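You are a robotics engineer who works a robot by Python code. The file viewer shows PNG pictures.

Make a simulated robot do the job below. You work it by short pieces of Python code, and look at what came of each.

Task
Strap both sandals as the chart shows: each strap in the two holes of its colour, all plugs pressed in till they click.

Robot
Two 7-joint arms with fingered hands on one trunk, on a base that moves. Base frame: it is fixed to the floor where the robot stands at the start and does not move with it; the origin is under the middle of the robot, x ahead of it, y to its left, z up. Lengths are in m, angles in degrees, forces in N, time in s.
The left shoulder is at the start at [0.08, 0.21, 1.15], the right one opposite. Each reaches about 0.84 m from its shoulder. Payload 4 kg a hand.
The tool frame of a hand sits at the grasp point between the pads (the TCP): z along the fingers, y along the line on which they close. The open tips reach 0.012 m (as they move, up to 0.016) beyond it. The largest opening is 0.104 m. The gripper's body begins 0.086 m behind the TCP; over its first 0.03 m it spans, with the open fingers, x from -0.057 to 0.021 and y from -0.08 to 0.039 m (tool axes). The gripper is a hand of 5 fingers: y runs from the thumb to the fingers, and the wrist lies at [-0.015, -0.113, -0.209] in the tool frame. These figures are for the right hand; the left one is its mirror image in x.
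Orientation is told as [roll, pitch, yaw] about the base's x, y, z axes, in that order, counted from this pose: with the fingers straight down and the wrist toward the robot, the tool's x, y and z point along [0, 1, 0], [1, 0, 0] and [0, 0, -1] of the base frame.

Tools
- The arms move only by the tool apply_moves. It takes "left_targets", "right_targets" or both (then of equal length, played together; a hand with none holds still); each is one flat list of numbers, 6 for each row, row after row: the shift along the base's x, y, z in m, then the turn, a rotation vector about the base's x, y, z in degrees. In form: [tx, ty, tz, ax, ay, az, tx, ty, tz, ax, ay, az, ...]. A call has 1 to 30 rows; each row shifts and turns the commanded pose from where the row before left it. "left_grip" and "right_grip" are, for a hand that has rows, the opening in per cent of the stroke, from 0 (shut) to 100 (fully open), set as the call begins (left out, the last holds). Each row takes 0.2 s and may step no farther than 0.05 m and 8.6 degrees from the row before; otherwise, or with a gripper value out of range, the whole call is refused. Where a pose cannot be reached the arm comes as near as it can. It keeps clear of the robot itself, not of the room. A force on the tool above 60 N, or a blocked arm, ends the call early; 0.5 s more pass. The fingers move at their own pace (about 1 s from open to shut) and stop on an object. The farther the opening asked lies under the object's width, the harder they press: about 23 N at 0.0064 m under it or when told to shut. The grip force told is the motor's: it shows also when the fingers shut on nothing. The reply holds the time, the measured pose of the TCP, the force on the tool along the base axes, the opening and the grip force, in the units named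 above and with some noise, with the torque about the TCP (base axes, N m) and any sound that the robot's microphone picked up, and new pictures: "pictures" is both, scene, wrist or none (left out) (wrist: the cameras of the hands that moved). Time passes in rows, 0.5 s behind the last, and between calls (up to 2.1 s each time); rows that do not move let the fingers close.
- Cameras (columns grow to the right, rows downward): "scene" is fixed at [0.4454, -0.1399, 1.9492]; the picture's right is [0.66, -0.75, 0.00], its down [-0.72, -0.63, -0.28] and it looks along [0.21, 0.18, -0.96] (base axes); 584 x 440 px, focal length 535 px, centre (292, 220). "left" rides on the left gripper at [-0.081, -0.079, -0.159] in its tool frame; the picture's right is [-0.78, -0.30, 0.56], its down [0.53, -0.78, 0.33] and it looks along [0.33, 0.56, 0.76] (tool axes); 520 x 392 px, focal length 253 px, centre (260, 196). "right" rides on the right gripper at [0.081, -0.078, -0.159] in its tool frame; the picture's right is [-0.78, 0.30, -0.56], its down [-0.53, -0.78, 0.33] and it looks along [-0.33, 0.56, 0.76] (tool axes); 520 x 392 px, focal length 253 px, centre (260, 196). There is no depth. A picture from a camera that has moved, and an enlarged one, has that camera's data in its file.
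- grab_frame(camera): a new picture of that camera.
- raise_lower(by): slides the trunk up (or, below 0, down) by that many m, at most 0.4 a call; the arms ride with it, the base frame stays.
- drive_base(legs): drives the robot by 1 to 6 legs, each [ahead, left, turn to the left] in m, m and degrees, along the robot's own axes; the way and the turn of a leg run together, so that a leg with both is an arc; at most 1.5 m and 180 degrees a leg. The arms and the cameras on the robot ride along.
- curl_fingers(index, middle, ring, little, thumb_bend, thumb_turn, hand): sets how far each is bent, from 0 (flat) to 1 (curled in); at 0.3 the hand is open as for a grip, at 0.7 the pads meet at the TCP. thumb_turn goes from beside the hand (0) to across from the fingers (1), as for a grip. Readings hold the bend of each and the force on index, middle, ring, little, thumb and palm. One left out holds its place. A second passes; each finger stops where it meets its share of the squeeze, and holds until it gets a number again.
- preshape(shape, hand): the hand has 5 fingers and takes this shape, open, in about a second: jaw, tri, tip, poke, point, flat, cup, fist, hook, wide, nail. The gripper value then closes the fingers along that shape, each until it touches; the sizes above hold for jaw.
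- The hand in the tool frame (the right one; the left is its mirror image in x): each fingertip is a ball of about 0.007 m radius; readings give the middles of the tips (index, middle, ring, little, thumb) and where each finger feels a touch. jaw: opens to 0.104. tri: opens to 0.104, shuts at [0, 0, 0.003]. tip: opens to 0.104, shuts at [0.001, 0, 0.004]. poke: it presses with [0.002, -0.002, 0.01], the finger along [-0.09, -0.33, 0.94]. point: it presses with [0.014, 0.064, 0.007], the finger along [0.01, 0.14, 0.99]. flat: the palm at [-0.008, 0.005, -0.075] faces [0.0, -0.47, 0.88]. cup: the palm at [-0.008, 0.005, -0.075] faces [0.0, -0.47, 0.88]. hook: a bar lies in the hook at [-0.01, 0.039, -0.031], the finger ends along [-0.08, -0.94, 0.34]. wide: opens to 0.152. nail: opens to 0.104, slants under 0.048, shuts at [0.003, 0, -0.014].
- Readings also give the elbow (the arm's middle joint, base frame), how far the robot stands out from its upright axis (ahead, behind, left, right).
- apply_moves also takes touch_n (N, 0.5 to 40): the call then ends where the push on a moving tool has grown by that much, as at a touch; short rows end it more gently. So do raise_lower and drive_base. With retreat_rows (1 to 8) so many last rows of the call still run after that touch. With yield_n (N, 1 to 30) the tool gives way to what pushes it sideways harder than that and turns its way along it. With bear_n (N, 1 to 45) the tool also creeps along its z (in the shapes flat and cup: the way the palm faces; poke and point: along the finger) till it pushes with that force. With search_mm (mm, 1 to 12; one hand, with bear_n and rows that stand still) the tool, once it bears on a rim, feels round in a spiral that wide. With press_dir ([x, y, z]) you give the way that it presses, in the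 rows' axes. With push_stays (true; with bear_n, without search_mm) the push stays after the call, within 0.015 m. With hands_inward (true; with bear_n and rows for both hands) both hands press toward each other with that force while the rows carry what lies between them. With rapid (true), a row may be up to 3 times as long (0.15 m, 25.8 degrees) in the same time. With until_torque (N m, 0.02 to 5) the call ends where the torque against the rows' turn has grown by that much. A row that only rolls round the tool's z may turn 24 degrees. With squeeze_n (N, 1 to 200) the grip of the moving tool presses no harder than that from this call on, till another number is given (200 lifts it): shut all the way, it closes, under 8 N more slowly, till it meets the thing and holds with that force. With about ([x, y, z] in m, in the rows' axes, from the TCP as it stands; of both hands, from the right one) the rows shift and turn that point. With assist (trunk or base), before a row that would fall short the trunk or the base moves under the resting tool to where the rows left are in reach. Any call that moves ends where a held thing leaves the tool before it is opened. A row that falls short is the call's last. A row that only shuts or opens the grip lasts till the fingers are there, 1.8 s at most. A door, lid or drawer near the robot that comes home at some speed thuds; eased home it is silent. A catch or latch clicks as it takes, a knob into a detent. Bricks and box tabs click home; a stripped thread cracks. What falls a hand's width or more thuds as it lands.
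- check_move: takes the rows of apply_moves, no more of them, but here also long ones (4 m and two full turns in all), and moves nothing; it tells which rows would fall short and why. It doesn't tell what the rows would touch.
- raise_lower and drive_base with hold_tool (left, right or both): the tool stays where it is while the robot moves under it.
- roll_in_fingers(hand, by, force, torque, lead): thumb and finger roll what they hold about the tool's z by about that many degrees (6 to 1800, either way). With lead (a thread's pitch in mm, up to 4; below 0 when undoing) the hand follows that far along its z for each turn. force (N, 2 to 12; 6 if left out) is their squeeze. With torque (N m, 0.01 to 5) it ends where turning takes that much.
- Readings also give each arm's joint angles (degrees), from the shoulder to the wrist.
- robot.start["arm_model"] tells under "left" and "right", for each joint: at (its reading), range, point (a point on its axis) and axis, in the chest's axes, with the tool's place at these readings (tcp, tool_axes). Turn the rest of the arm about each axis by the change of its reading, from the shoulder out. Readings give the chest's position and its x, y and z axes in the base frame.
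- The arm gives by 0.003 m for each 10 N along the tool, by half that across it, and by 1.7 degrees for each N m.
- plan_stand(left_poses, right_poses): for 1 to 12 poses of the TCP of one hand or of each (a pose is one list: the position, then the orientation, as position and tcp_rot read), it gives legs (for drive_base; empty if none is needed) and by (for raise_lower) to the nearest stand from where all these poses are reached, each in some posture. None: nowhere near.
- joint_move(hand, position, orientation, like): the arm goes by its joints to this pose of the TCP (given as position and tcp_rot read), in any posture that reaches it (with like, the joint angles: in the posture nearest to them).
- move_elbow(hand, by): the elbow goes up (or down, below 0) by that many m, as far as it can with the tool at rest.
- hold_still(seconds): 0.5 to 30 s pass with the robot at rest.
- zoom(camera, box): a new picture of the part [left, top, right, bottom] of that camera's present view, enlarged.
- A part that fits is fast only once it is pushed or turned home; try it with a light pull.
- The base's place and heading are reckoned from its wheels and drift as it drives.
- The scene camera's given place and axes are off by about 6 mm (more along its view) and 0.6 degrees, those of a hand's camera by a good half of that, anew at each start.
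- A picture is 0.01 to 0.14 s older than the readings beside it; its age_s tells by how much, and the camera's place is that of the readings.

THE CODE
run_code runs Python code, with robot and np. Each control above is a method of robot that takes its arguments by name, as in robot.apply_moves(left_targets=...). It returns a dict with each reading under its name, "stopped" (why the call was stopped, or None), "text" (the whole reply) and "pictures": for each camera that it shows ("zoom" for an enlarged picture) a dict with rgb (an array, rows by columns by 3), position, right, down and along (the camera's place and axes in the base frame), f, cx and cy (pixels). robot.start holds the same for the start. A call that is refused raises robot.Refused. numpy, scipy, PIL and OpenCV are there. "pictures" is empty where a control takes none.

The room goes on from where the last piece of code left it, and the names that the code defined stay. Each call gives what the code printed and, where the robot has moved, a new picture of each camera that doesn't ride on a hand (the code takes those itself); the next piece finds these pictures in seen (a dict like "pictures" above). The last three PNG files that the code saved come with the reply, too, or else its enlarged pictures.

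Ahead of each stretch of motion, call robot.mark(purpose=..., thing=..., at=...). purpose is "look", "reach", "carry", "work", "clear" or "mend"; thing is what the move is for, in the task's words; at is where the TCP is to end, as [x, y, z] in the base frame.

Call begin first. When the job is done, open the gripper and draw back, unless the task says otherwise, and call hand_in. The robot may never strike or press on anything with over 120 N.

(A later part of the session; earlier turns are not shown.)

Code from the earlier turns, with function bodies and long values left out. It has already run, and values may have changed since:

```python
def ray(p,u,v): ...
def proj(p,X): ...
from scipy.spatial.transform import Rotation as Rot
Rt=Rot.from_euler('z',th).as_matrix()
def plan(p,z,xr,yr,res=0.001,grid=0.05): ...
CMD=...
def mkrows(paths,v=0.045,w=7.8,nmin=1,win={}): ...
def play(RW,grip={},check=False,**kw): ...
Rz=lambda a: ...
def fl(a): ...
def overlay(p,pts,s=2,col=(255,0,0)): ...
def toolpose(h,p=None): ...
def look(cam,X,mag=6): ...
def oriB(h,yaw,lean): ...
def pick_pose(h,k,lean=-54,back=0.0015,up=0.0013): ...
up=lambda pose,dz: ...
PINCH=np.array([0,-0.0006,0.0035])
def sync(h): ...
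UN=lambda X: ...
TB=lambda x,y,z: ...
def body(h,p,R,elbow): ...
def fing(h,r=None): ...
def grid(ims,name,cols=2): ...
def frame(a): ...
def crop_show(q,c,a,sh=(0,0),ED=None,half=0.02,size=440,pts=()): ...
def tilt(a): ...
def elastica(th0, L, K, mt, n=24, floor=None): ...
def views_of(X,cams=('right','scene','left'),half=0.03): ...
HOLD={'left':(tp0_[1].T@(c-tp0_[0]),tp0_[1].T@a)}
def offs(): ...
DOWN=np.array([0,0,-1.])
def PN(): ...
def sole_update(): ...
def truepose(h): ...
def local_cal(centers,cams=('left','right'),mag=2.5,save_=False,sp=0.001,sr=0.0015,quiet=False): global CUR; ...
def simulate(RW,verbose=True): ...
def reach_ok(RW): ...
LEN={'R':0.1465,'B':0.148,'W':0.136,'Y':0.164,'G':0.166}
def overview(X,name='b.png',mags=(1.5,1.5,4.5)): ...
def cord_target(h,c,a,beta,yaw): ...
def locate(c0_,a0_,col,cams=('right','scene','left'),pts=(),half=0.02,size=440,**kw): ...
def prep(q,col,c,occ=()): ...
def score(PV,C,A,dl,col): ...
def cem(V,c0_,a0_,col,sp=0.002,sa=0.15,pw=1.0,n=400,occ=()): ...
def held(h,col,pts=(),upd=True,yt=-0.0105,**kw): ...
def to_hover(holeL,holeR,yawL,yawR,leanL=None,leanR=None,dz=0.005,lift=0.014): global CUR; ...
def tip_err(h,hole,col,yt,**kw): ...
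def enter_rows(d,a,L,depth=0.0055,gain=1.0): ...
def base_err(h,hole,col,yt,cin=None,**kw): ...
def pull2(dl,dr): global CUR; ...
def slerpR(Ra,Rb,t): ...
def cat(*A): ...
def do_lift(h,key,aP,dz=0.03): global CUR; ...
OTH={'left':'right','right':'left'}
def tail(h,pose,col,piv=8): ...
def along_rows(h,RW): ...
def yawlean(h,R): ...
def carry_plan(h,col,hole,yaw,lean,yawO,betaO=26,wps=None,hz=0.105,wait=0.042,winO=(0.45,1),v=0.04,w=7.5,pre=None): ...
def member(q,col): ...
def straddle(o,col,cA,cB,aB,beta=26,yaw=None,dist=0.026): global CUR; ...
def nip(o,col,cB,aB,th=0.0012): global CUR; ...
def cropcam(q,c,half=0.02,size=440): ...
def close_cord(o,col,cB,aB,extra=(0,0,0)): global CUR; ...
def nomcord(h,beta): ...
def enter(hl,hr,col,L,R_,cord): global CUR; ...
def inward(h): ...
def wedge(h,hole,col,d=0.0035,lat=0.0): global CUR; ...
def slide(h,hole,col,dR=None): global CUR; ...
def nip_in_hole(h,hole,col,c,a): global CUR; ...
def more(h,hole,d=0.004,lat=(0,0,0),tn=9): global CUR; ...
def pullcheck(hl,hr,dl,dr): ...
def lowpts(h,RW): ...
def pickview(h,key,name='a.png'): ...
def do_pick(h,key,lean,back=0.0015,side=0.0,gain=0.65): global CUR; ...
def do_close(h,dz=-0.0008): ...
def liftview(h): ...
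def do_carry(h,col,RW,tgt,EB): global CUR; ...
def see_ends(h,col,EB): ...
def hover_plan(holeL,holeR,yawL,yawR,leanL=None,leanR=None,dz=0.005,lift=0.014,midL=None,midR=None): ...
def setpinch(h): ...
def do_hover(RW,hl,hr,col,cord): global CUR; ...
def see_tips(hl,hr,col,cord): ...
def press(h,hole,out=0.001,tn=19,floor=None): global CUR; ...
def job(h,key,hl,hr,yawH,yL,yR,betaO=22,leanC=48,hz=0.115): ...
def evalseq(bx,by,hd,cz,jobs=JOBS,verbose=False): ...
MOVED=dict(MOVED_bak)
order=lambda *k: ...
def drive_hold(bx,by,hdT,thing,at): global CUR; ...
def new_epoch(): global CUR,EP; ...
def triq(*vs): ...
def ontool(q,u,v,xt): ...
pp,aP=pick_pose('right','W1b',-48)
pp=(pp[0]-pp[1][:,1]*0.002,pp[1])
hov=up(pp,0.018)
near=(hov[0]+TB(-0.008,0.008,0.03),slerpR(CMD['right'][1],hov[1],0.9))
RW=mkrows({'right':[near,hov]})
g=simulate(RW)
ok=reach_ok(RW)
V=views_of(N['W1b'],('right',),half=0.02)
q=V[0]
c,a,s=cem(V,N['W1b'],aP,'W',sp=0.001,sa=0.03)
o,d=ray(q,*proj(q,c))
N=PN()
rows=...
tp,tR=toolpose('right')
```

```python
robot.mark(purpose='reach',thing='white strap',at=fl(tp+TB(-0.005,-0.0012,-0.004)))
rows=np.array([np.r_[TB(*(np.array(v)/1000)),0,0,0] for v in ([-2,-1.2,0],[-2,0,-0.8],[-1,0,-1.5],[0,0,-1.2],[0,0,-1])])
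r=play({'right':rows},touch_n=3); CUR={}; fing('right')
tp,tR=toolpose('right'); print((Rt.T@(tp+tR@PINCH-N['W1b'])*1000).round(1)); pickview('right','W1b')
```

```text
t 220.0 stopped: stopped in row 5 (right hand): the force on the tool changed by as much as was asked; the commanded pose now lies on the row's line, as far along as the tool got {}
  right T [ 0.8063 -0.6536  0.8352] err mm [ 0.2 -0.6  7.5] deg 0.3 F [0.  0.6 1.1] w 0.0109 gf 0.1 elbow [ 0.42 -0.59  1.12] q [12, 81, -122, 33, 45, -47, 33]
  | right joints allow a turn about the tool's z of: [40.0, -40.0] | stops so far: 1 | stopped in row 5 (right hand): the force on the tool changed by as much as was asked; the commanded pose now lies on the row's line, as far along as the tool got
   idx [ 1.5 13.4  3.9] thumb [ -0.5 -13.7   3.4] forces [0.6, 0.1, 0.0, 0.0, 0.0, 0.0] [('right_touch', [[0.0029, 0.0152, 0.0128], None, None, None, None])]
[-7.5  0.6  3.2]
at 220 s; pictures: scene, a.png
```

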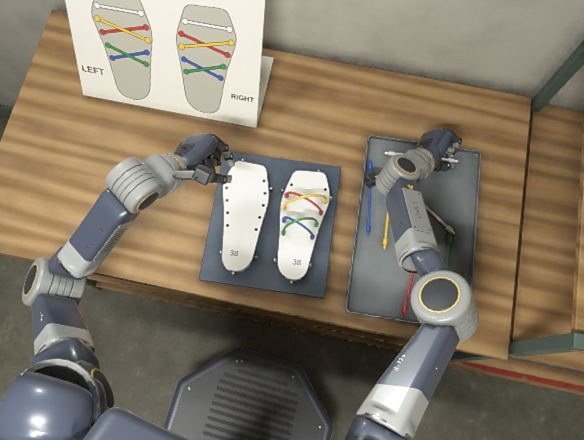

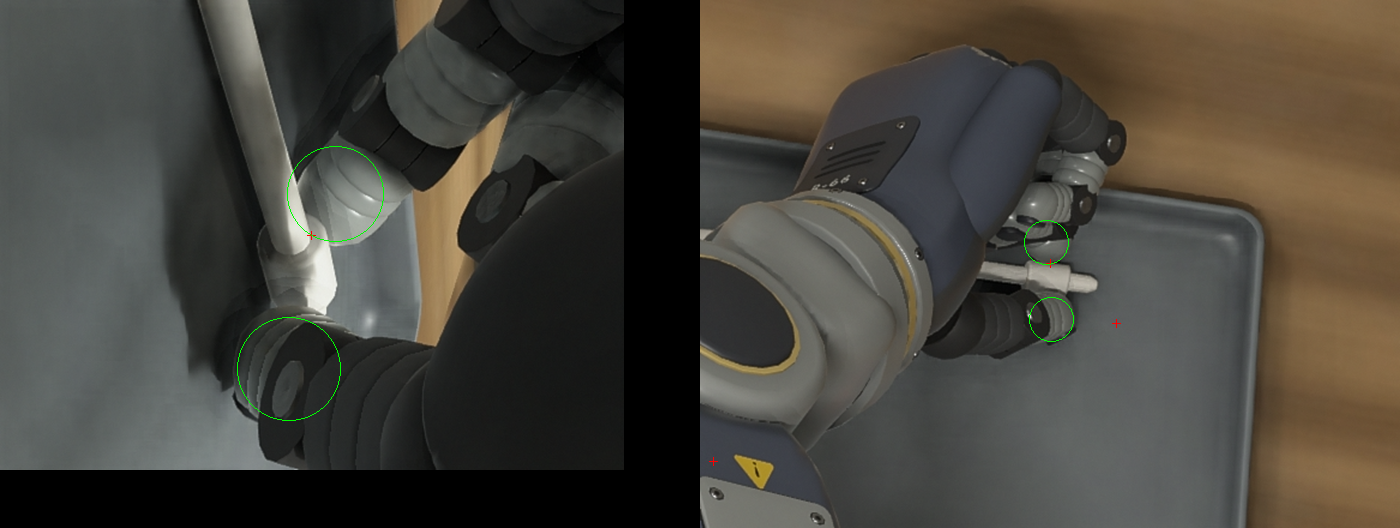

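```python
MOVED['W1b']=UN(N['W1b']+TB(-0.0055,0,0.0005)); N=PN()
ok=do_close('right',-0.001); print(ok)
if ok: r=do_lift('right','W1b',aP)
liftview('right')
```

```text
t 221.1 stopped: None {}
  right T [ 0.807  -0.6535  0.8353] err mm [ 0.9 -0.4  8.6] deg 0.2 F [-0.  -0.6  3.6] w 0.0022 gf 5.0 elbow [ 0.42 -0.59  1.12] q [12, 81, -122, 33, 45, -46, 33]
  | right joints allow a turn about the tool's z of: [40.0, -30.0] | stops so far: 1
   idx [1.2 9.8 4.9] thumb [-0.6 -9.6  2.6] forces [7.2, 0.0, 0.0, 0.1, 4.8, 0.1] [('right_touch', [[0.0023, 0.0055, 0.0069], None, None, None, [0.0016, -0.0051, 0.0053]])]
True
t 222.4 stopped: None {}
  right T [ 0.8065 -0.6511  0.8623] err mm [ 0.6 -1.1  5.6] deg 0.2 F [-0.4 -0.3 -0.2] w 0.0034 gf 3.0 elbow [ 0.42 -0.6   1.14] q [14, 84, -120, 37, 46, -49, 31]
  | right joints allow a turn about the tool's z of: [40.0, -40.0] | stops so far: 1
   idx [0.6 8.7 3.1] thumb [  0.3 -10.3   2.7] forces [2.9, 0.0, 0.1, 0.0, 3.2, 0.0] [('right_touch', [[0.0024, 0.0031, 0.0049], None, None, None, [0.0017, -0.0045, 0.0051]])]
at 222 s; pictures: scene, a.png
```

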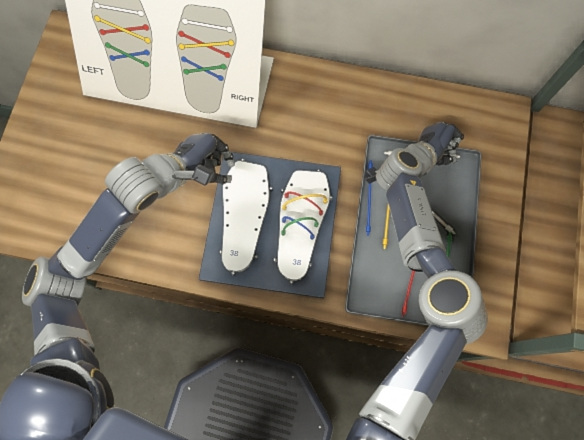

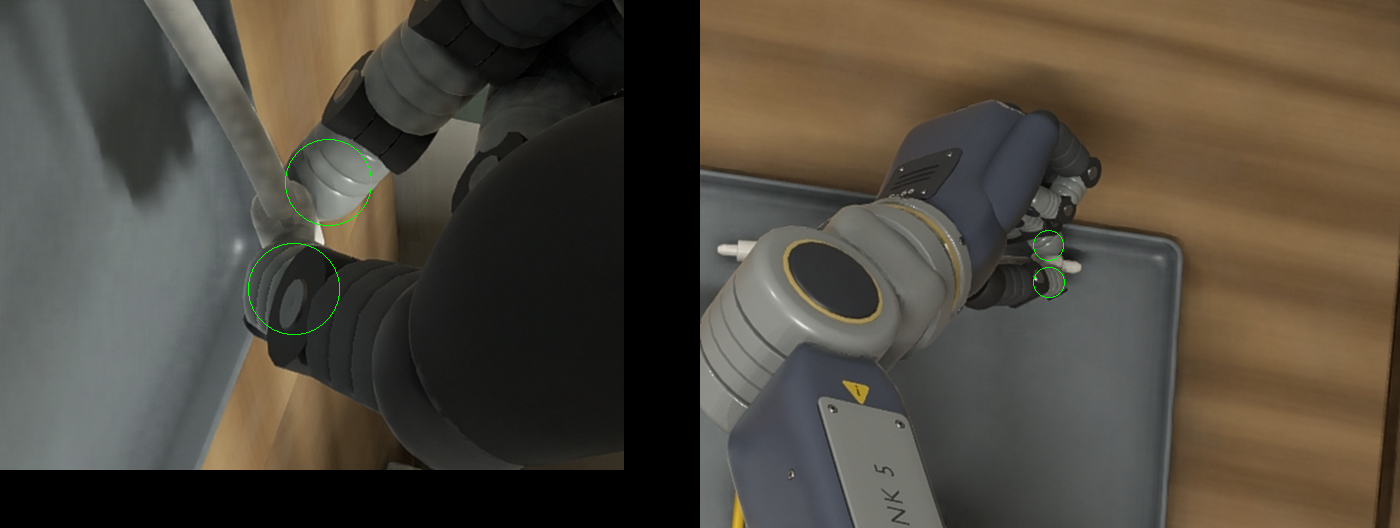

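```python
def expectB(cA,yawT,h,col,piv=17):
    x,z,t,_=elastica(np.radians(piv),LEN[col]-0.014,3.9e-4,0.1); dirn=Rt@Rz(yawT)@np.array([0,-1. if h=='left' else 1.,0])
    return cA+x*dirn+(0,0,z),np.sin(np.radians(t))*dirn+np.cos(np.radians(t))*DOWN,dirn
def carry_plan(h,col,hole,yaw,lean,yawO,betaO=26,wps=None,hz=0.105,wait=0.042,winO=(0.45,1),v=0.04,w=7.5,pre=None,piv=17,dx=0.0):
    cA=PN()[hole]+TB(dx,0,hz); R=oriB(h,yaw,lean); tgt=(cA-R@HOLD[h][0],R)
    cB,aB,dirn=expectB(cA,yaw,h,col,piv); o=OTH[h]; gp=cord_target(o,cB,aB,betaO,yawO); wp=(gp[0]+dirn*wait+(0,0,0.008),gp[1])
    RW=mkrows({h:wps+[tgt],o:(pre or [])+[wp]},v=v,w=w,win={o:winO})
    for i,ps in enumerate(along_rows(h,RW)):
        if i%2==0 or i==len(RW[h])-1: print('   ',i,'tcp',(Rt.T@ps[0]).round(3),'yaw/lean',np.round(yawlean(h,ps[1])[:2]),'free tip',(Rt.T@tail(h,ps,col)).round(3))
    print('   other',(Rt.T@wp[0]).round(3),np.round(yawlean(o,wp[1])),'B',(Rt.T@cB).round(3),tilt(aB))
    g=simulate(RW); ok=reach_ok(RW)
    A=body(h,*tgt,tgt[0]+(0,0,1))[:9]; B=body(o,*gp,gp[0]+(0,0,1))[:9]
    print('   gap',round(g,3),ok,'hand gap at grasp %.3f'%min(np.linalg.norm(a-b)-ra-rb for a,ra in A for b,rb in B))
    return RW,tgt,(cB,aB,dirn)
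wps=[(TB(0.80,-0.63,0.92),oriB('right',2,-36)),(TB(0.775,-0.56,0.99),oriB('right',0,-8)),(TB(0.72,-0.44,0.985),oriB('right',0,18))]
RW,tgt,EB=carry_plan('right','W','RR0',0,27,0,betaO=34,wps=wps,hz=0.11,piv=22,dx=0.008)
```

```text
0 tcp [ 0.805 -0.646  0.875] yaw/lean [  3. -45.] free tip [ 0.801 -0.573  0.751]
    2 tcp [ 0.796 -0.62   0.93 ] yaw/lean [  2. -32.] free tip [ 0.794 -0.536  0.815]
    4 tcp [ 0.783 -0.582  0.968] yaw/lean [  1. -17.] free tip [ 0.782 -0.488  0.866]
    6 tcp [ 0.762 -0.531  0.989] yaw/lean [ 0. -2.] free tip [ 0.762 -0.428  0.902]
    8 tcp [ 0.73  -0.461  0.986] yaw/lean [-0. 13.] free tip [ 0.73  -0.351  0.915]
    10 tcp [ 0.701 -0.399  0.972] yaw/lean [-0. 25.] free tip [ 0.702 -0.285  0.915]
    11 tcp [ 0.696 -0.386  0.968] yaw/lean [-0. 27.] free tip [ 0.696 -0.272  0.914]
   other [ 0.696 -0.246  0.952] [ 0. -0.  0.] B [ 0.696 -0.281  0.928] axisT [-0.     0.564 -0.826] tilt from down 34.3
  sim left 12 rows q [19, 70, -65, 82, 34, -91, 55] err 0.0000 margin 24 elbow [0.46 0.02 1.05] gaps: table 0.076 post 0.475 shelf 0.456
  sim right 12 rows q [35, 87, -89, 79, 82, -46, 48] err 0.0000 margin 27 elbow [ 0.35 -0.69  1.14] gaps: table 0.115 post 0.046 shelf 0.079
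  arm-arm gap min 0.012 at row 11, end 0.012
   gap 0.012 True hand gap at grasp -0.007
at 222 s; pictures: scene
```

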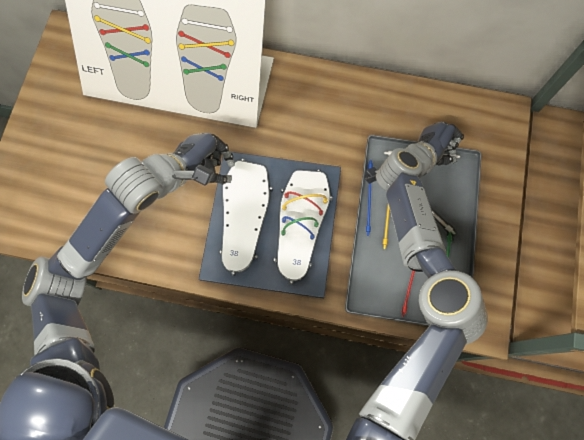

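```python
def handgap(col,lean,beta,dyaw,bh=46,h='right'):
    o=OTH[h]; s=-1 if h=='right' else 1; cA=TB(0.65,-0.3,1.0); R=oriB(h,0,lean); tgt=(cA-R@np.array([-s*0.0016,0,0.007]),R)
    cB,aB,dirn=expectB(cA,0,h,col,bh-lean); gp=cord_target(o,cB,aB,beta,dyaw*(-1 if o=='left' else 1))
    A=body(h,*tgt,tgt[0]+(0,0,1))[:9]; B=body(o,*gp,gp[0]+(0,0,1))[:9]
    D=[(np.linalg.norm(a-b)-ra-rb,i,j) for i,(a,ra) in enumerate(A) for j,(b,rb) in enumerate(B)]
    return min(D),np.degrees(np.arccos(-aB[2]))
for col in 'WRY':
    for lean in (15,25,35,42,50):
        print(col,'lean',lean,'tilt %.0f'%handgap(col,lean,20,0)[1],' | '.join('b%d y%d: %3.0f(%d,%d)'%(b,y,1000*handgap(col,lean,b,y)[0][0],*handgap(col,lean,b,y)[0][1:]) for b,y in ((20,0),(20,25),(26,0),(26,25),(34,0),(34,25))))
```

```text
W lean 15 tilt 31 b20 y0: -49(7,6) | b20 y25: -29(7,6) | b26 y0: -31(7,6) | b26 y25: -16(8,7) | b34 y0: -12(8,7) | b34 y25: -19(7,7)
W lean 25 tilt 35 b20 y0: -32(7,6) | b20 y25: -10(7,6) | b26 y0: -13(7,6) | b26 y25: -13(7,7) | b34 y0: -10(7,7) | b34 y25: -12(7,7)
W lean 35 tilt 39 b20 y0: -16(7,6) | b20 y25:  -6(7,7) | b26 y0:  -7(8,7) | b26 y25: -11(7,7) | b34 y0:  -9(7,7) | b34 y25:  -1(7,7)
W lean 42 tilt 42 b20 y0:  -6(8,7) | b20 y25:  -7(7,7) | b26 y0:  -5(7,7) | b26 y25:  -7(7,7) | b34 y0:  -6(7,7) | b34 y25:   7(7,7)
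W lean 50 tilt 46 b20 y0:  -6(8,7) | b20 y25:  -6(7,7) | b26 y0:  -7(7,7) | b26 y25:  -2(7,7) | b34 y0:   0(7,7) | b34 y25:  15(7,7)
R lean 15 tilt 24 b20 y0: -24(7,6) | b20 y25:   0(7,6) | b26 y0:  -4(7,6) | b26 y25:  -4(7,7) | b34 y0:  -1(7,7) | b34 y25:  -0(7,7)
R lean 25 tilt 27 b20 y0:  -4(7,6) | b20 y25:   3(7,7) | b26 y0:   5(8,7) | b26 y25:   2(7,7) | b34 y0:   3(7,7) | b34 y25:  14(7,7)
R lean 35 tilt 30 b20 y0:   6(8,7) | b20 y25:   8(7,7) | b26 y0:   5(7,7) | b26 y25:  13(7,7) | b34 y0:  13(7,7) | b34 y25:  31(7,7)
R lean 42 tilt 32 b20 y0:   7(7,7) | b20 y25:  14(7,7) | b26 y0:   8(7,7) | b26 y25:  23(7,7) | b34 y0:  21(7,7) | b34 y25:  42(7,7)
R lean 50 tilt 35 b20 y0:   8(7,7) | b20 y25:  22(7,7) | b26 y0:  14(7,7) | b26 y25:  33(7,7) | b34 y0:  32(7,7) | b34 y25:  55(7,7)
Y lean 15 tilt 16 b20 y0:  12(7,6) | b20 y25:  20(7,7) | b26 y0:  21(7,7) | b26 y25:  22(7,7) | b34 y0:  22(7,7) | b34 y25:  34(7,7)
Y lean 25 tilt 17 b20 y0:  25(8,7) | b20 y25:  29(7,7) | b26 y0:  24(7,7) | b26 y25:  36(7,7) | b34 y0:  34(7,7) | b34 y25:  53(7,7)
Y lean 35 tilt 19 b20 y0:  27(7,7) | b20 y25:  41(7,7) | b26 y0:  33(7,7) | b26 y25:  52(7,7) | b34 y0:  48(7,7) | b34 y25:  66(0,2)
Y lean 42 tilt 21 b20 y0:  31(7,7) | b20 y25:  48(0,2) | b26 y0:  41(7,7) | b26 y25:  56(0,2) | b34 y0:  60(7,7) | b34 y25:  66(0,2)
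Y lean 50 tilt 22 b20 y0:  38(7,7) | b20 y25:  49(0,2) | b26 y0:  51(7,7) | b26 y25:  56(0,2) | b34 y0:  66(0,0) | b34 y25:  66(0,2)
at 222 s; pictures: none, as the robot has not moved
```

```python
from functools import lru_cache
@lru_cache(None)
def el_(piv,col): return elastica(np.radians(piv),LEN[col]-0.014,3.9e-4,0.1)
def handgap2(col,piv,beta,dy,dh,bh=46,h='right'):
    o=OTH[h]; s=-1 if h=='right' else 1; cA=TB(0.65,-0.3,1.0); R=oriB(h,0,bh-piv)
    x,z,t,_=el_(piv,col); dirn=Rt@np.array([0,-1. if h=='left' else 1.,0]); cB=cA+x*dirn+(0,0,z); aB=np.sin(np.radians(t))*dirn+np.cos(np.radians(t))*DOWN
    aA=R@np.array([s*np.sin(np.radians(bh)),0,np.cos(np.radians(bh))]); R=Rot.from_rotvec(aA*np.radians(dh*s)).as_matrix()@R
    tgt=(cA-R@np.array([-s*0.0016,0,0.007]),R); gp=cord_target(o,cB,aB,beta,dy*(-1 if o=='left' else 1))
    A=body(h,*tgt,tgt[0]+(0,0,1))[:9]; B=body(o,*gp,gp[0]+(0,0,1))[:9]
    D=[(np.linalg.norm(a-b)-ra-rb,i,j) for i,(a,ra) in enumerate(A) for j,(b,rb) in enumerate(B)]
    return min(D)
for col in 'WR':
  for piv in (4,12):
    for beta in (20,26,38):
        print(col,'piv',piv,'b',beta,' | '.join('o%d h%d: %3.0f(%d,%d)'%(dy,dh,1000*handgap2(col,piv,beta,dy,dh)[0],*handgap2(col,piv,beta,dy,dh)[1:]) for dy,dh in ((0,0),(0,20),(20,0),(20,20),(30,30),(0,40),(-20,20),(20,-20))))
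```

```text
W piv 4 b 20 o0 h0:  -6(8,7) | o0 h20:  19(7,7) | o20 h0:  -5(7,7) | o20 h20:  17(7,7) | o30 h30:  30(2,2) | o0 h40:  36(2,2) | o-20 h20:  11(5,7) | o20 h-20: -25(8,7)
W piv 4 b 26 o0 h0:  -5(7,7) | o0 h20:  15(7,7) | o20 h0:  -8(7,7) | o20 h20:  18(7,7) | o30 h30:  35(7,7) | o0 h40:  43(7,7) | o-20 h20:  17(7,7) | o20 h-20: -19(7,7)
W piv 4 b 38 o0 h0:   1(7,7) | o0 h20:  29(7,7) | o20 h0:  13(7,7) | o20 h20:  38(7,7) | o30 h30:  54(2,2) | o0 h40:  55(0,0) | o-20 h20:  24(7,7) | o20 h-20:  -9(7,7)
W piv 12 b 20 o0 h0: -17(7,6) | o0 h20:  17(7,6) | o20 h0:  -5(8,7) | o20 h20:  17(7,7) | o30 h30:  26(2,2) | o0 h40:  33(2,2) | o-20 h20:   6(5,7) | o20 h-20: -25(7,6)
W piv 12 b 26 o0 h0:  -8(8,7) | o0 h20:  15(7,7) | o20 h0: -11(7,7) | o20 h20:  13(7,7) | o30 h30:  27(7,7) | o0 h40:  41(2,2) | o-20 h20:  19(5,7) | o20 h-20: -22(8,7)
W piv 12 b 38 o0 h0:  -7(7,7) | o0 h20:  21(7,7) | o20 h0:   3(7,7) | o20 h20:  27(7,7) | o30 h30:  43(7,7) | o0 h40:  50(7,7) | o-20 h20:  21(7,7) | o20 h-20: -15(7,7)
R piv 4 b 20 o0 h0:   7(7,7) | o0 h20:  28(7,7) | o20 h0:  11(7,7) | o20 h20:  38(7,7) | o30 h30:  41(2,2) | o0 h40:  49(2,2) | o-20 h20:  24(7,7) | o20 h-20:  -9(7,7)
R piv 4 b 26 o0 h0:   8(7,7) | o0 h20:  34(7,7) | o20 h0:  19(7,7) | o20 h20:  46(7,7) | o30 h30:  49(0,2) | o0 h40:  57(2,2) | o-20 h20:  25(7,7) | o20 h-20:  -6(7,7)
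R piv 4 b 38 o0 h0:  31(7,7) | o0 h20:  59(7,7) | o20 h0:  49(7,7) | o20 h20:  61(0,0) | o30 h30:  60(0,0) | o0 h40:  60(0,0) | o-20 h20:  46(7,7) | o20 h-20:  22(7,7)
R piv 12 b 20 o0 h0:   6(8,7) | o0 h20:  27(7,7) | o20 h0:   6(7,7) | o20 h20:  31(7,7) | o30 h30:  38(2,2) | o0 h40:  45(2,2) | o-20 h20:  20(5,7) | o20 h-20: -11(8,7)
R piv 12 b 26 o0 h0:   5(7,7) | o0 h20:  28(7,7) | o20 h0:  10(7,7) | o20 h20:  36(7,7) | o30 h30:  45(2,2) | o0 h40:  54(2,2) | o-20 h20:  25(7,7) | o20 h-20: -11(7,7)
R piv 12 b 38 o0 h0:  19(7,7) | o0 h20:  47(7,7) | o20 h0:  35(7,7) | o20 h20:  59(7,7) | o30 h30:  61(2,2) | o0 h40:  62(0,0) | o-20 h20:  38(7,7) | o20 h-20:  11(7,7)
at 222 s; pictures: none, as the robot has not moved
```

```python
def carry_plan(h,col,hole,yaw,lean,yawO,betaO=26,wps=None,hz=0.105,wait=0.042,winO=(0.45,1),v=0.04,w=7.5,pre=None,bh=48,dx=0.0,dy=0.0,splay=0):
    s=-1 if h=='right' else 1
    cA=PN()[hole]+TB(dx,dy,hz); R=oriB(h,yaw,lean); aA=R@np.array([s*np.sin(np.radians(bh)),0,np.cos(np.radians(bh))]); R=Rot.from_rotvec(aA*np.radians(splay*s)).as_matrix()@R
    tgt=(cA-R@HOLD[h][0],R)
    cB,aB,dirn=expectB(cA,yaw,h,col,bh-lean); o=OTH[h]; gp=cord_target(o,cB,aB,betaO,yawO); wp=(gp[0]+dirn*wait+(0,0,0.008),gp[1])
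    RW=mkrows({h:wps+[tgt],o:(pre or [])+[wp]},v=v,w=w,win={o:winO})
    for i,ps in enumerate(along_rows(h,RW)):
        if i%2==0 or i==len(RW[h])-1: print('   ',i,'tcp',(Rt.T@ps[0]).round(3),'yaw/lean',np.round(yawlean(h,ps[1])),'free tip',(Rt.T@tail(h,ps,col)).round(3))
    print('   other',(Rt.T@wp[0]).round(3),np.round(yawlean(o,wp[1])),'B',(Rt.T@cB).round(3),tilt(aB))
    g=simulate(RW); ok=reach_ok(RW)
    A=body(h,*tgt,tgt[0]+(0,0,1))[:9]; B=body(o,*gp,gp[0]+(0,0,1))[:9]
    print('   gap',round(g,3),ok,'hand gap at grasp %.3f'%min(np.linalg.norm(a-b)-ra-rb for a,ra in A for b,rb in B))
    return RW,tgt,(cB,aB,dirn)
wps=[(TB(0.80,-0.63,0.92),oriB('right',3,-36)),(TB(0.775,-0.56,0.985),oriB('right',4,-5)),(TB(0.72,-0.44,0.975),oriB('right',8,26))]
RW,tgt,EB=carry_plan('right','W','RR0',-4,38,-12,betaO=38,wps=wps,hz=0.095,dx=0.008,splay=16,bh=48)
```

```text
0 tcp [ 0.805 -0.646  0.876] yaw/lean [  4. -45.   0.] free tip [ 0.801 -0.573  0.751]
    2 tcp [ 0.796 -0.62   0.929] yaw/lean [  3. -31.   0.] free tip [ 0.792 -0.535  0.815]
    4 tcp [ 0.784 -0.585  0.962] yaw/lean [  4. -16.   0.] free tip [ 0.778 -0.49   0.861]
    6 tcp [ 0.767 -0.542  0.983] yaw/lean [ 5. -0.  0.] free tip [ 0.759 -0.439  0.898]
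    8 tcp [ 0.74  -0.483  0.979] yaw/lean [ 7. 15.  0.] free tip [ 0.727 -0.373  0.91 ]
    10 tcp [ 0.712 -0.422  0.967] yaw/lean [ 9. 30.  1.] free tip [ 0.694 -0.309  0.917]
    12 tcp [ 0.697 -0.387  0.952] yaw/lean [10. 38.  3.] free tip [ 0.673 -0.273  0.913]
   other [ 0.705 -0.248  0.95 ] [-9. -1.  4.] B [ 0.703 -0.281  0.927] axisT [ 0.044  0.627 -0.778] tilt from down 39.0
  sim left 13 rows q [19, 72, -63, 77, 41, -87, 43] err 0.0000 margin 28 elbow [0.47 0.02 1.06] gaps: table 0.076 post 0.488 shelf 0.466
  sim right 13 rows q [34, 77, -80, 65, 103, -52, 16] err 0.0000 margin 28 elbow [ 0.35 -0.68  1.09] gaps: table 0.116 post 0.041 shelf 0.067
  arm-arm gap min 0.064 at row 12, end 0.064
   gap 0.064 True hand gap at grasp 0.026
at 222 s; pictures: scene
```

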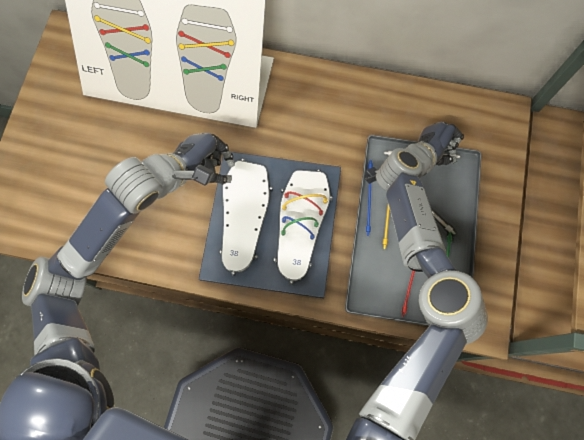

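```python
HC=[PN()['RL0'],PN()['LR1'],PN()['LR3']]
def colmask_W(q): return member(q,'W')
robot.mark(purpose='carry',thing='white strap',at=fl(tgt[0]))
r=play(RW,{'right':0,'left':16},squeeze_n=5.5); CUR={}; fing('right'); local_cal(HC)
cA,aA,i1=held('right','W',yt=-0.0105,sa=0.2)
VB=views_of(EB[0],half=0.04); QB=[cropcam(q,EB[0],0.04,600) for q in VB]
grid(i1,'a.png',3); grid([crop_show(q,EB[0],EB[1],half=0.04,size=600) for q in VB],'c.png',3); overview((cA+EB[0])/2)
```

```text
t 226.0 stopped: None {}
  right T [ 0.6978 -0.3883  0.9523] err mm [ 0.7 -0.9  0.2] deg 0.5 F [-0.5 -0.2 -0.6] w 0.0013 gf 3.3 elbow [ 0.35 -0.68  1.09] q [34, 78, -80, 66, 102, -52, 17]
  left T [ 0.7048 -0.2468  0.9518] err mm [-0.6  0.8  1.5] deg 0.2 F [ 0.4 -0.3 -0.9] w 0.0167 gf 0.1 elbow [0.47 0.02 1.05] q [20, 72, -62, 78, 40, -88, 42]
  | left joints allow a turn about the tool's z of: [110.0, -100.0] | right joints allow a turn about the tool's z of: [110.0, -70.0] | stops so far: 1
   idx [1.3 9.1 4.9] thumb [ 1.  -9.3  3.6] forces [2.5, 0.0, 0.0, 0.1, 2.4, 0.0] [('right_touch', [[0.003, 0.0043, 0.0058], None, None, None, [0.0009, -0.0053, 0.0069]])]
   corr left 9 holes [-0.4  0.3 -0.2] rms 0.26 | right 11 holes [0.5 0.5 0.7] rms 0.28
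 plug [ 0.6962 -0.3797  0.9485] axisT [ 0.034 -0.24  -0.97 ] tilt from down 14.0 score 16
   in tool [3.5 0.3 8.6] [-0.789  0.03   0.614] beta 52
at 227 s; pictures: scene, a.png, c.png, b.png
```

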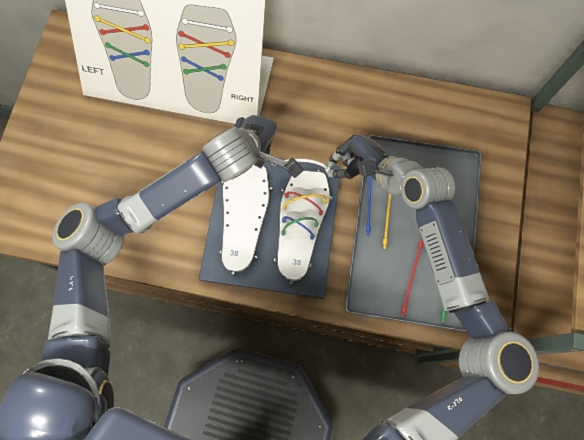

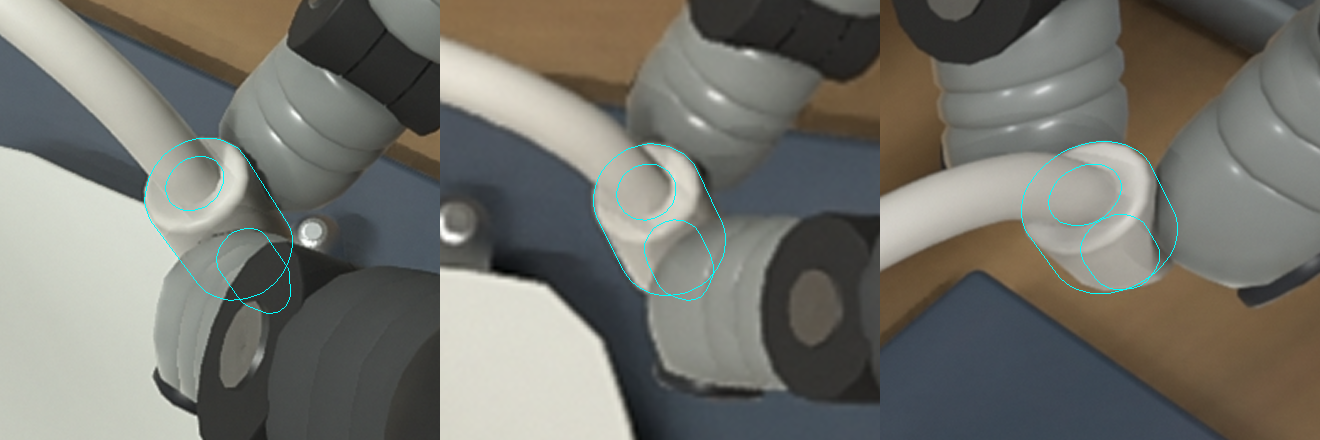

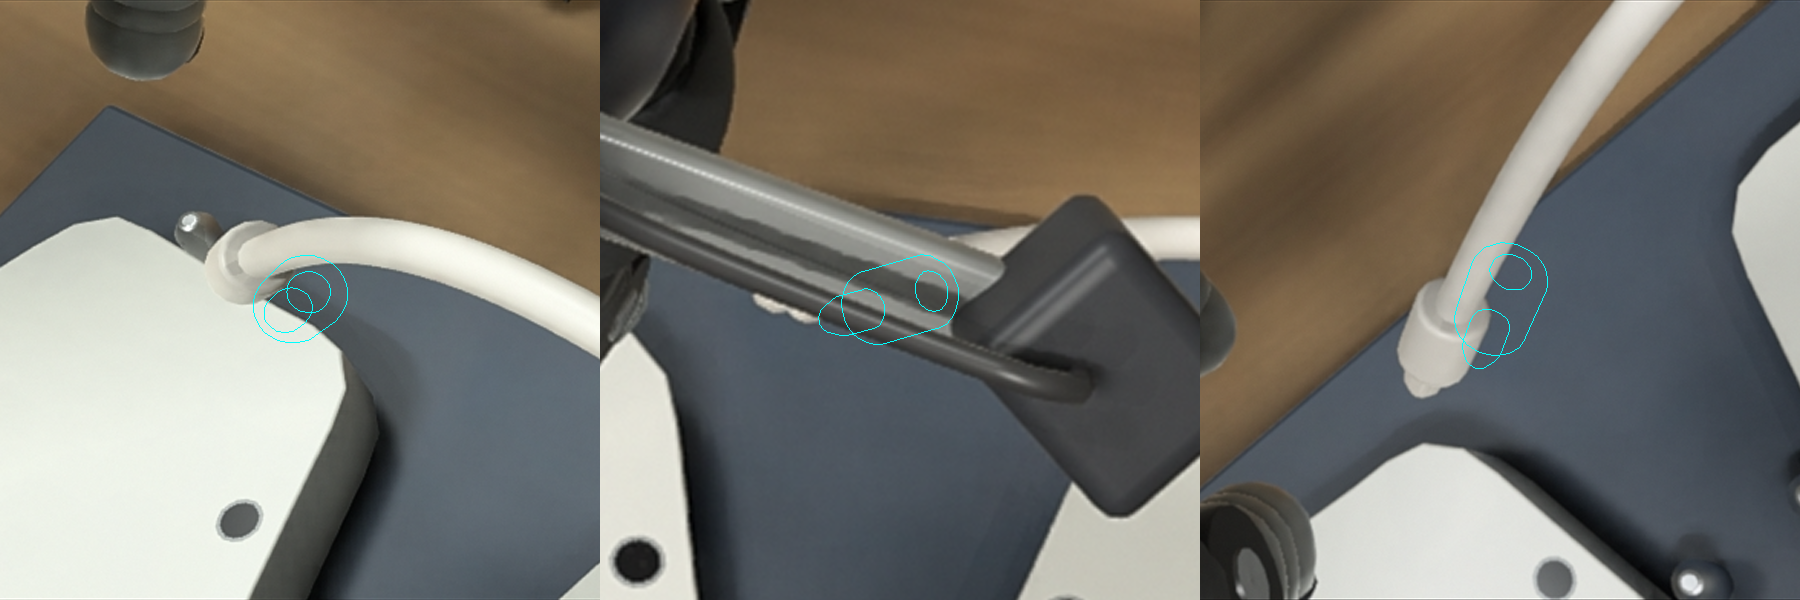

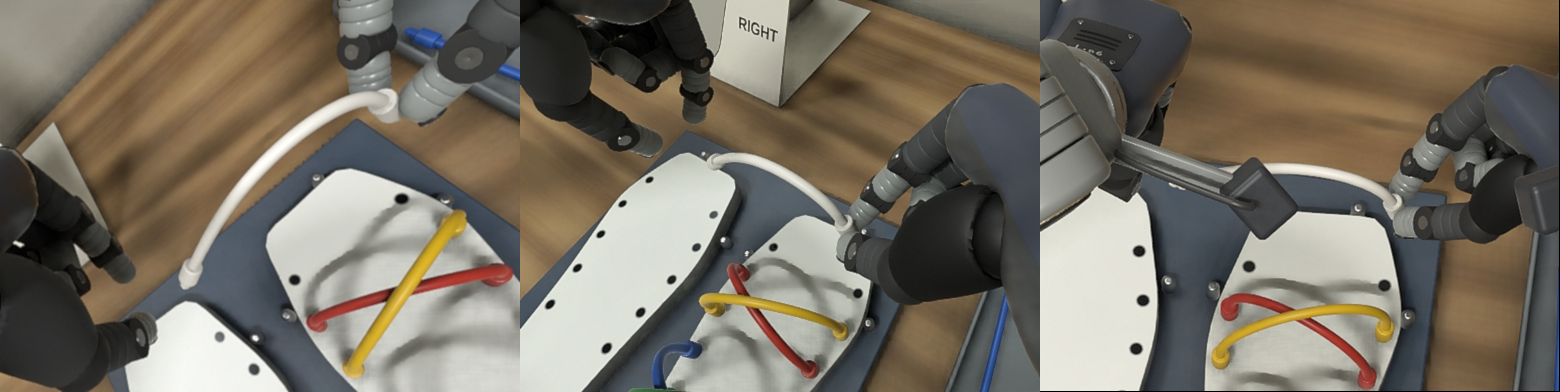

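```python
cB0=triq((QB[0],(245,262)),(QB[2],(243,335))); print((Rt.T@cB0).round(4))
cB,aB,i2=locate(cB0,EB[1],'W',cams=('right','left'),sa=0.15,sp=0.001); grid(i2,'a.png',2)
for h in CMD: CMD[h]=list(truepose(h))
dirn=cB-cA; dirn[2]=0; dirn/=np.linalg.norm(dirn); print((Rt.T@dirn).round(2))
for beta,yaw in ((38,-12),(34,-12),(38,-5)):
    gp=cord_target('left',cB,aB,beta,yaw); RW=mkrows({'left':[(gp[0]+dirn*0.022+(0,0,0.004),gp[1]),gp]},v=0.016,w=5); print(beta,yaw); simulate(RW)
```

```text
resid px [-0.3  1.  -0.8 -0.7]
[ 0.7032 -0.2729  0.9299]
 plug [ 0.7037 -0.2728  0.9289] axisT [ 0.084  0.656 -0.75 ] tilt from down 41.4 score 24
[0.07 1.   0.  ]
38 -12
  sim left 4 rows q [13, 72, -65, 75, 37, -87, 45] err 0.0000 margin 28 elbow [ 0.47 -0.01  1.06] gaps: table 0.126 post 0.448 shelf 0.426
  arm-arm gap min 0.032 at row 3, end 0.032
34 -12
  sim left 4 rows q [12, 73, -66, 74, 36, -89, 45] err 0.0000 margin 26 elbow [ 0.48 -0.02  1.06] gaps: table 0.133 post 0.436 shelf 0.415
  arm-arm gap min 0.025 at row 3, end 0.025
38 -5
  sim left 4 rows q [14, 71, -66, 78, 32, -88, 51] err 0.0000 margin 27 elbow [ 0.47 -0.01  1.05] gaps: table 0.123 post 0.441 shelf 0.421
  arm-arm gap min 0.030 at row 3, end 0.030
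at 227 s; pictures: a.png
```

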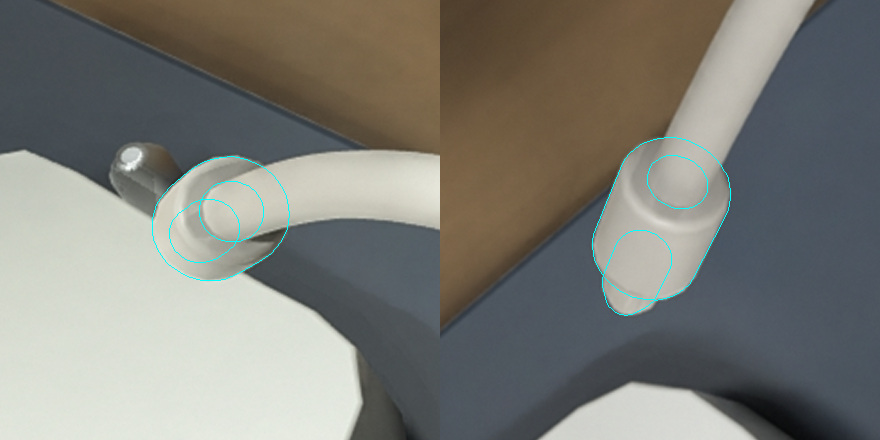

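```python
out=straddle('left','W',cA,cB+(0,0,-0.002),aB,beta=35,yaw=-8,dist=0.022)
if out: cB2,aB2,e=out
fing('right')
```

```text
sim left 4 rows q [12, 72, -67, 75, 34, -88, 49] err 0.0000 margin 26 elbow [ 0.48 -0.01  1.06] gaps: table 0.128 post 0.435 shelf 0.414
  arm-arm gap min 0.027 at row 3, end 0.027
   yaw -8 yaw/lean [-8. -6.  0.]
t 228.0 stopped: stopped in row 4 (right hand): the held thing left the tool; the commanded pose is now the measured one {}
  left T [ 0.703  -0.275   0.9431] err mm [0.7 6.8 1.2] deg 0.3 F [-0.3  0.3 -0.3] w 0.0167 gf 0.1 elbow [ 0.48 -0.01  1.06] q [14, 73, -67, 77, 34, -89, 49]
  | left joints allow a turn about the tool's z of: [110.0, -90.0] | stops so far: 1 | stopped in row 4 (right hand): the held thing left the tool; the commanded pose is now the measured one
   corr left 6 holes [ 0.6  0.2 -0. ] rms 0.23 | right 9 holes [0.6 0.5 0.6] rms 0.28
 plug [ 0.7013 -0.2681  0.9294] axisT [ 0.07   0.699 -0.711] tilt from down 44.6 score -25
   cord - pinch T [-2.7 -2.7  1.1] tool [-2.9 -2.3 -1.4]
   idx [2.  3.6 4.3] thumb [ 0.8 -7.2  1.9] forces [0.1, 0.0, 0.0, 0.0, 0.1, 0.1] []
at 229 s; pictures: scene, a.png
```

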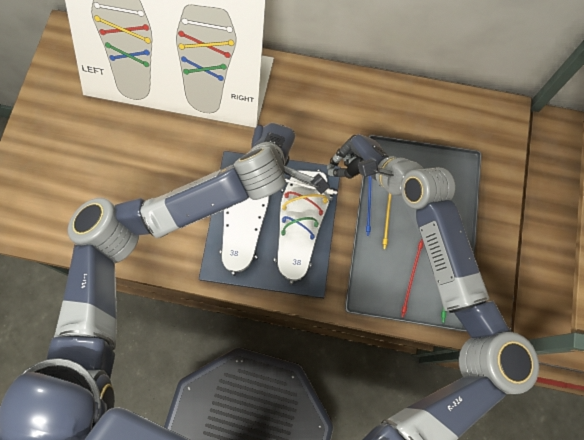

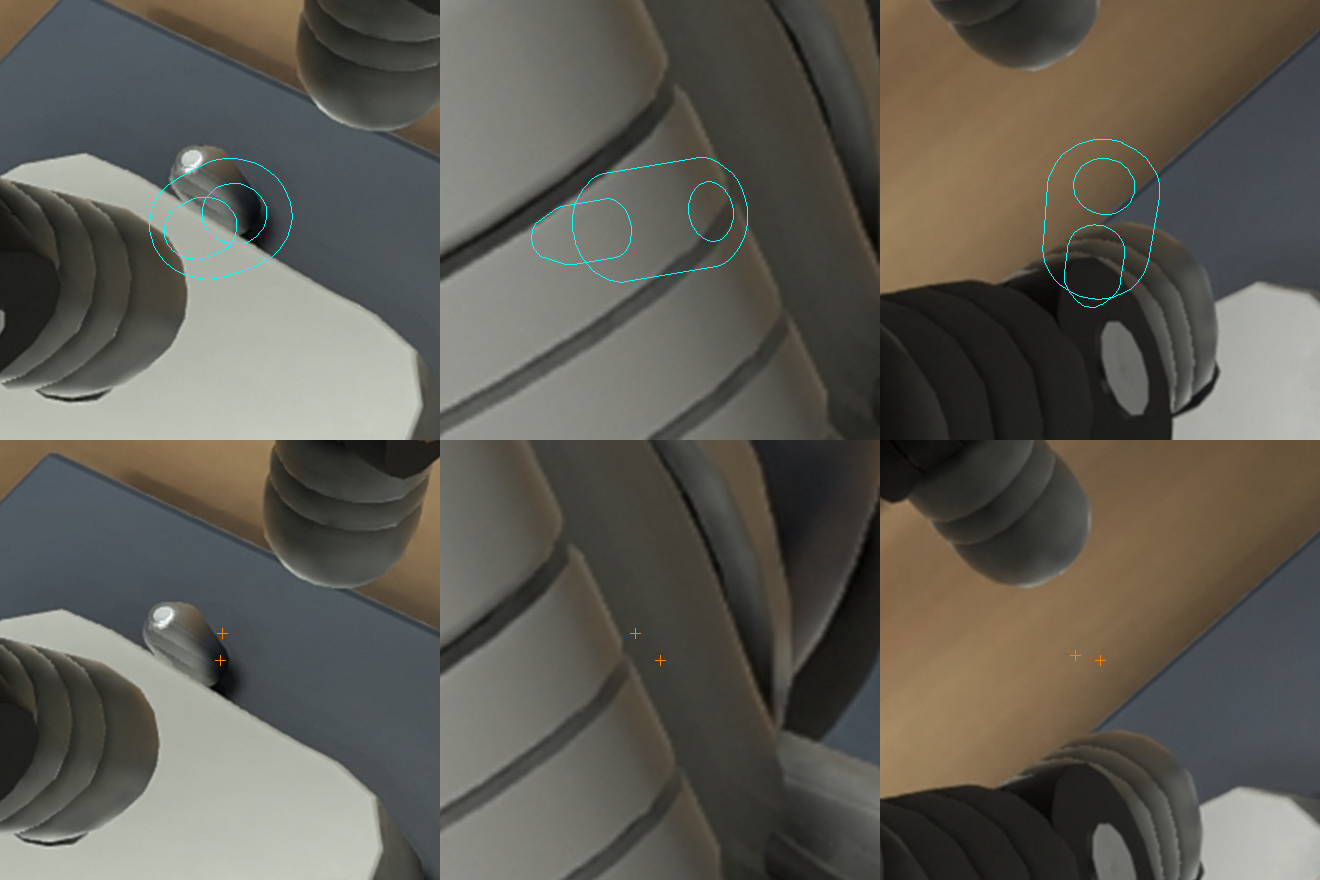

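```python
for h in CMD: sync(h)
X=TB(0.70,-0.33,0.855)
grid([overlay(look(c,X,m),[],s) for c,m,s in (('left',1.6,1.25),('right',1.6,1.25),('scene',4.5,1.11))],'a.png',3)
```

```text
at 229 s; pictures: a.png
```

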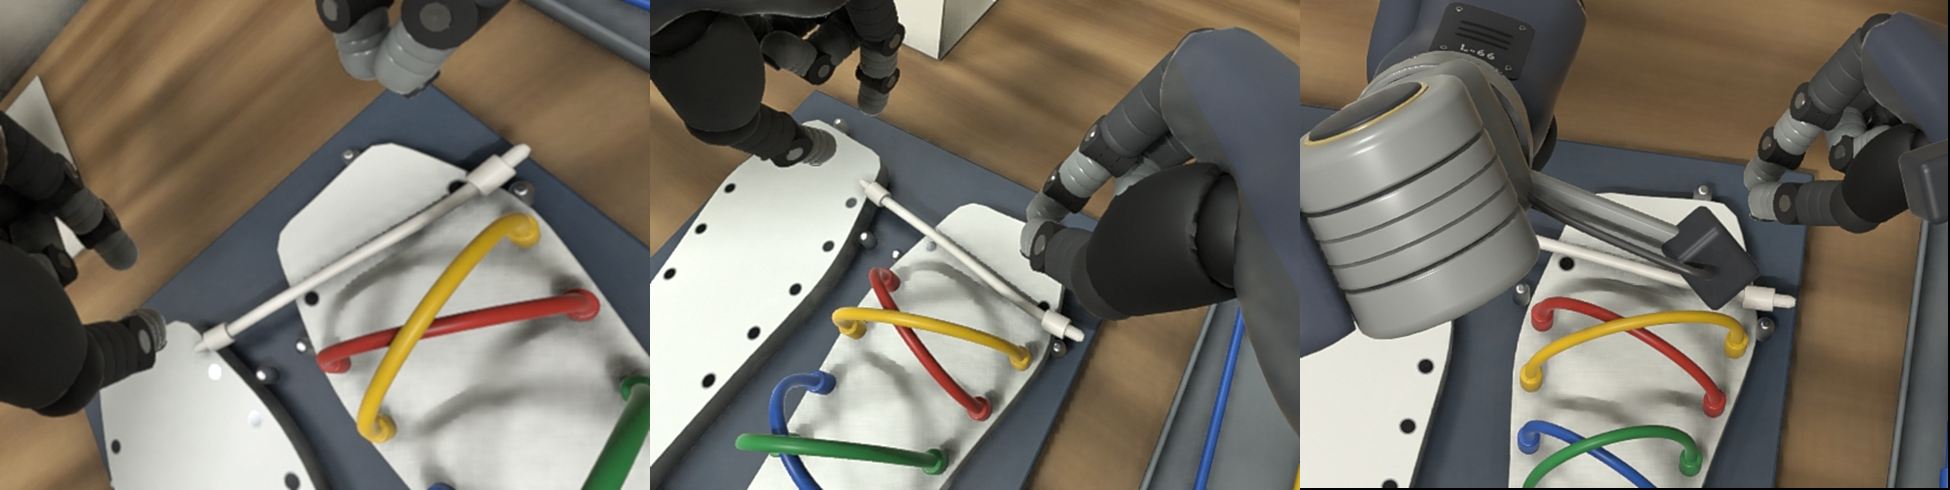

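```python
local_cal([PN()['RL0'],PN()['LR1'],PN()['LR3']]); sole_update()
XL=TB(0.70,-0.255,0.857); XR=TB(0.68,-0.39,0.857)
VL=views_of(XL,('left','right'),half=0.04); VR=views_of(XR,('left','right','scene'),half=0.04)
QL=[cropcam(q,XL,0.04,620) for q in VL]; QR=[cropcam(q,XR,0.04,620) for q in VR]
grid([crop_show(q,XL,None,half=0.04,size=620) for q in VL],'a.png',2); grid([crop_show(q,XR,None,half=0.04,size=620) for q in VR],'b.png',3)
q=look('left',TB(0.70,-0.29,0.852),1.8); plan(q,0.8523,(0.62,0.76),(-0.42,-0.2),0.00022,0.01).save('c.png')
```

```text
corr left 6 holes [0.8 0.4 0.2] rms 0.40 | right 9 holes [0.6 0.5 0.6] rms 0.28
   soles {'L': [0.0, 0.0, np.float64(-0.04), 5], 'R': [-0.5, -0.5, np.float64(-0.24), 1]}
at 229 s; pictures: a.png, b.png, c.png
```

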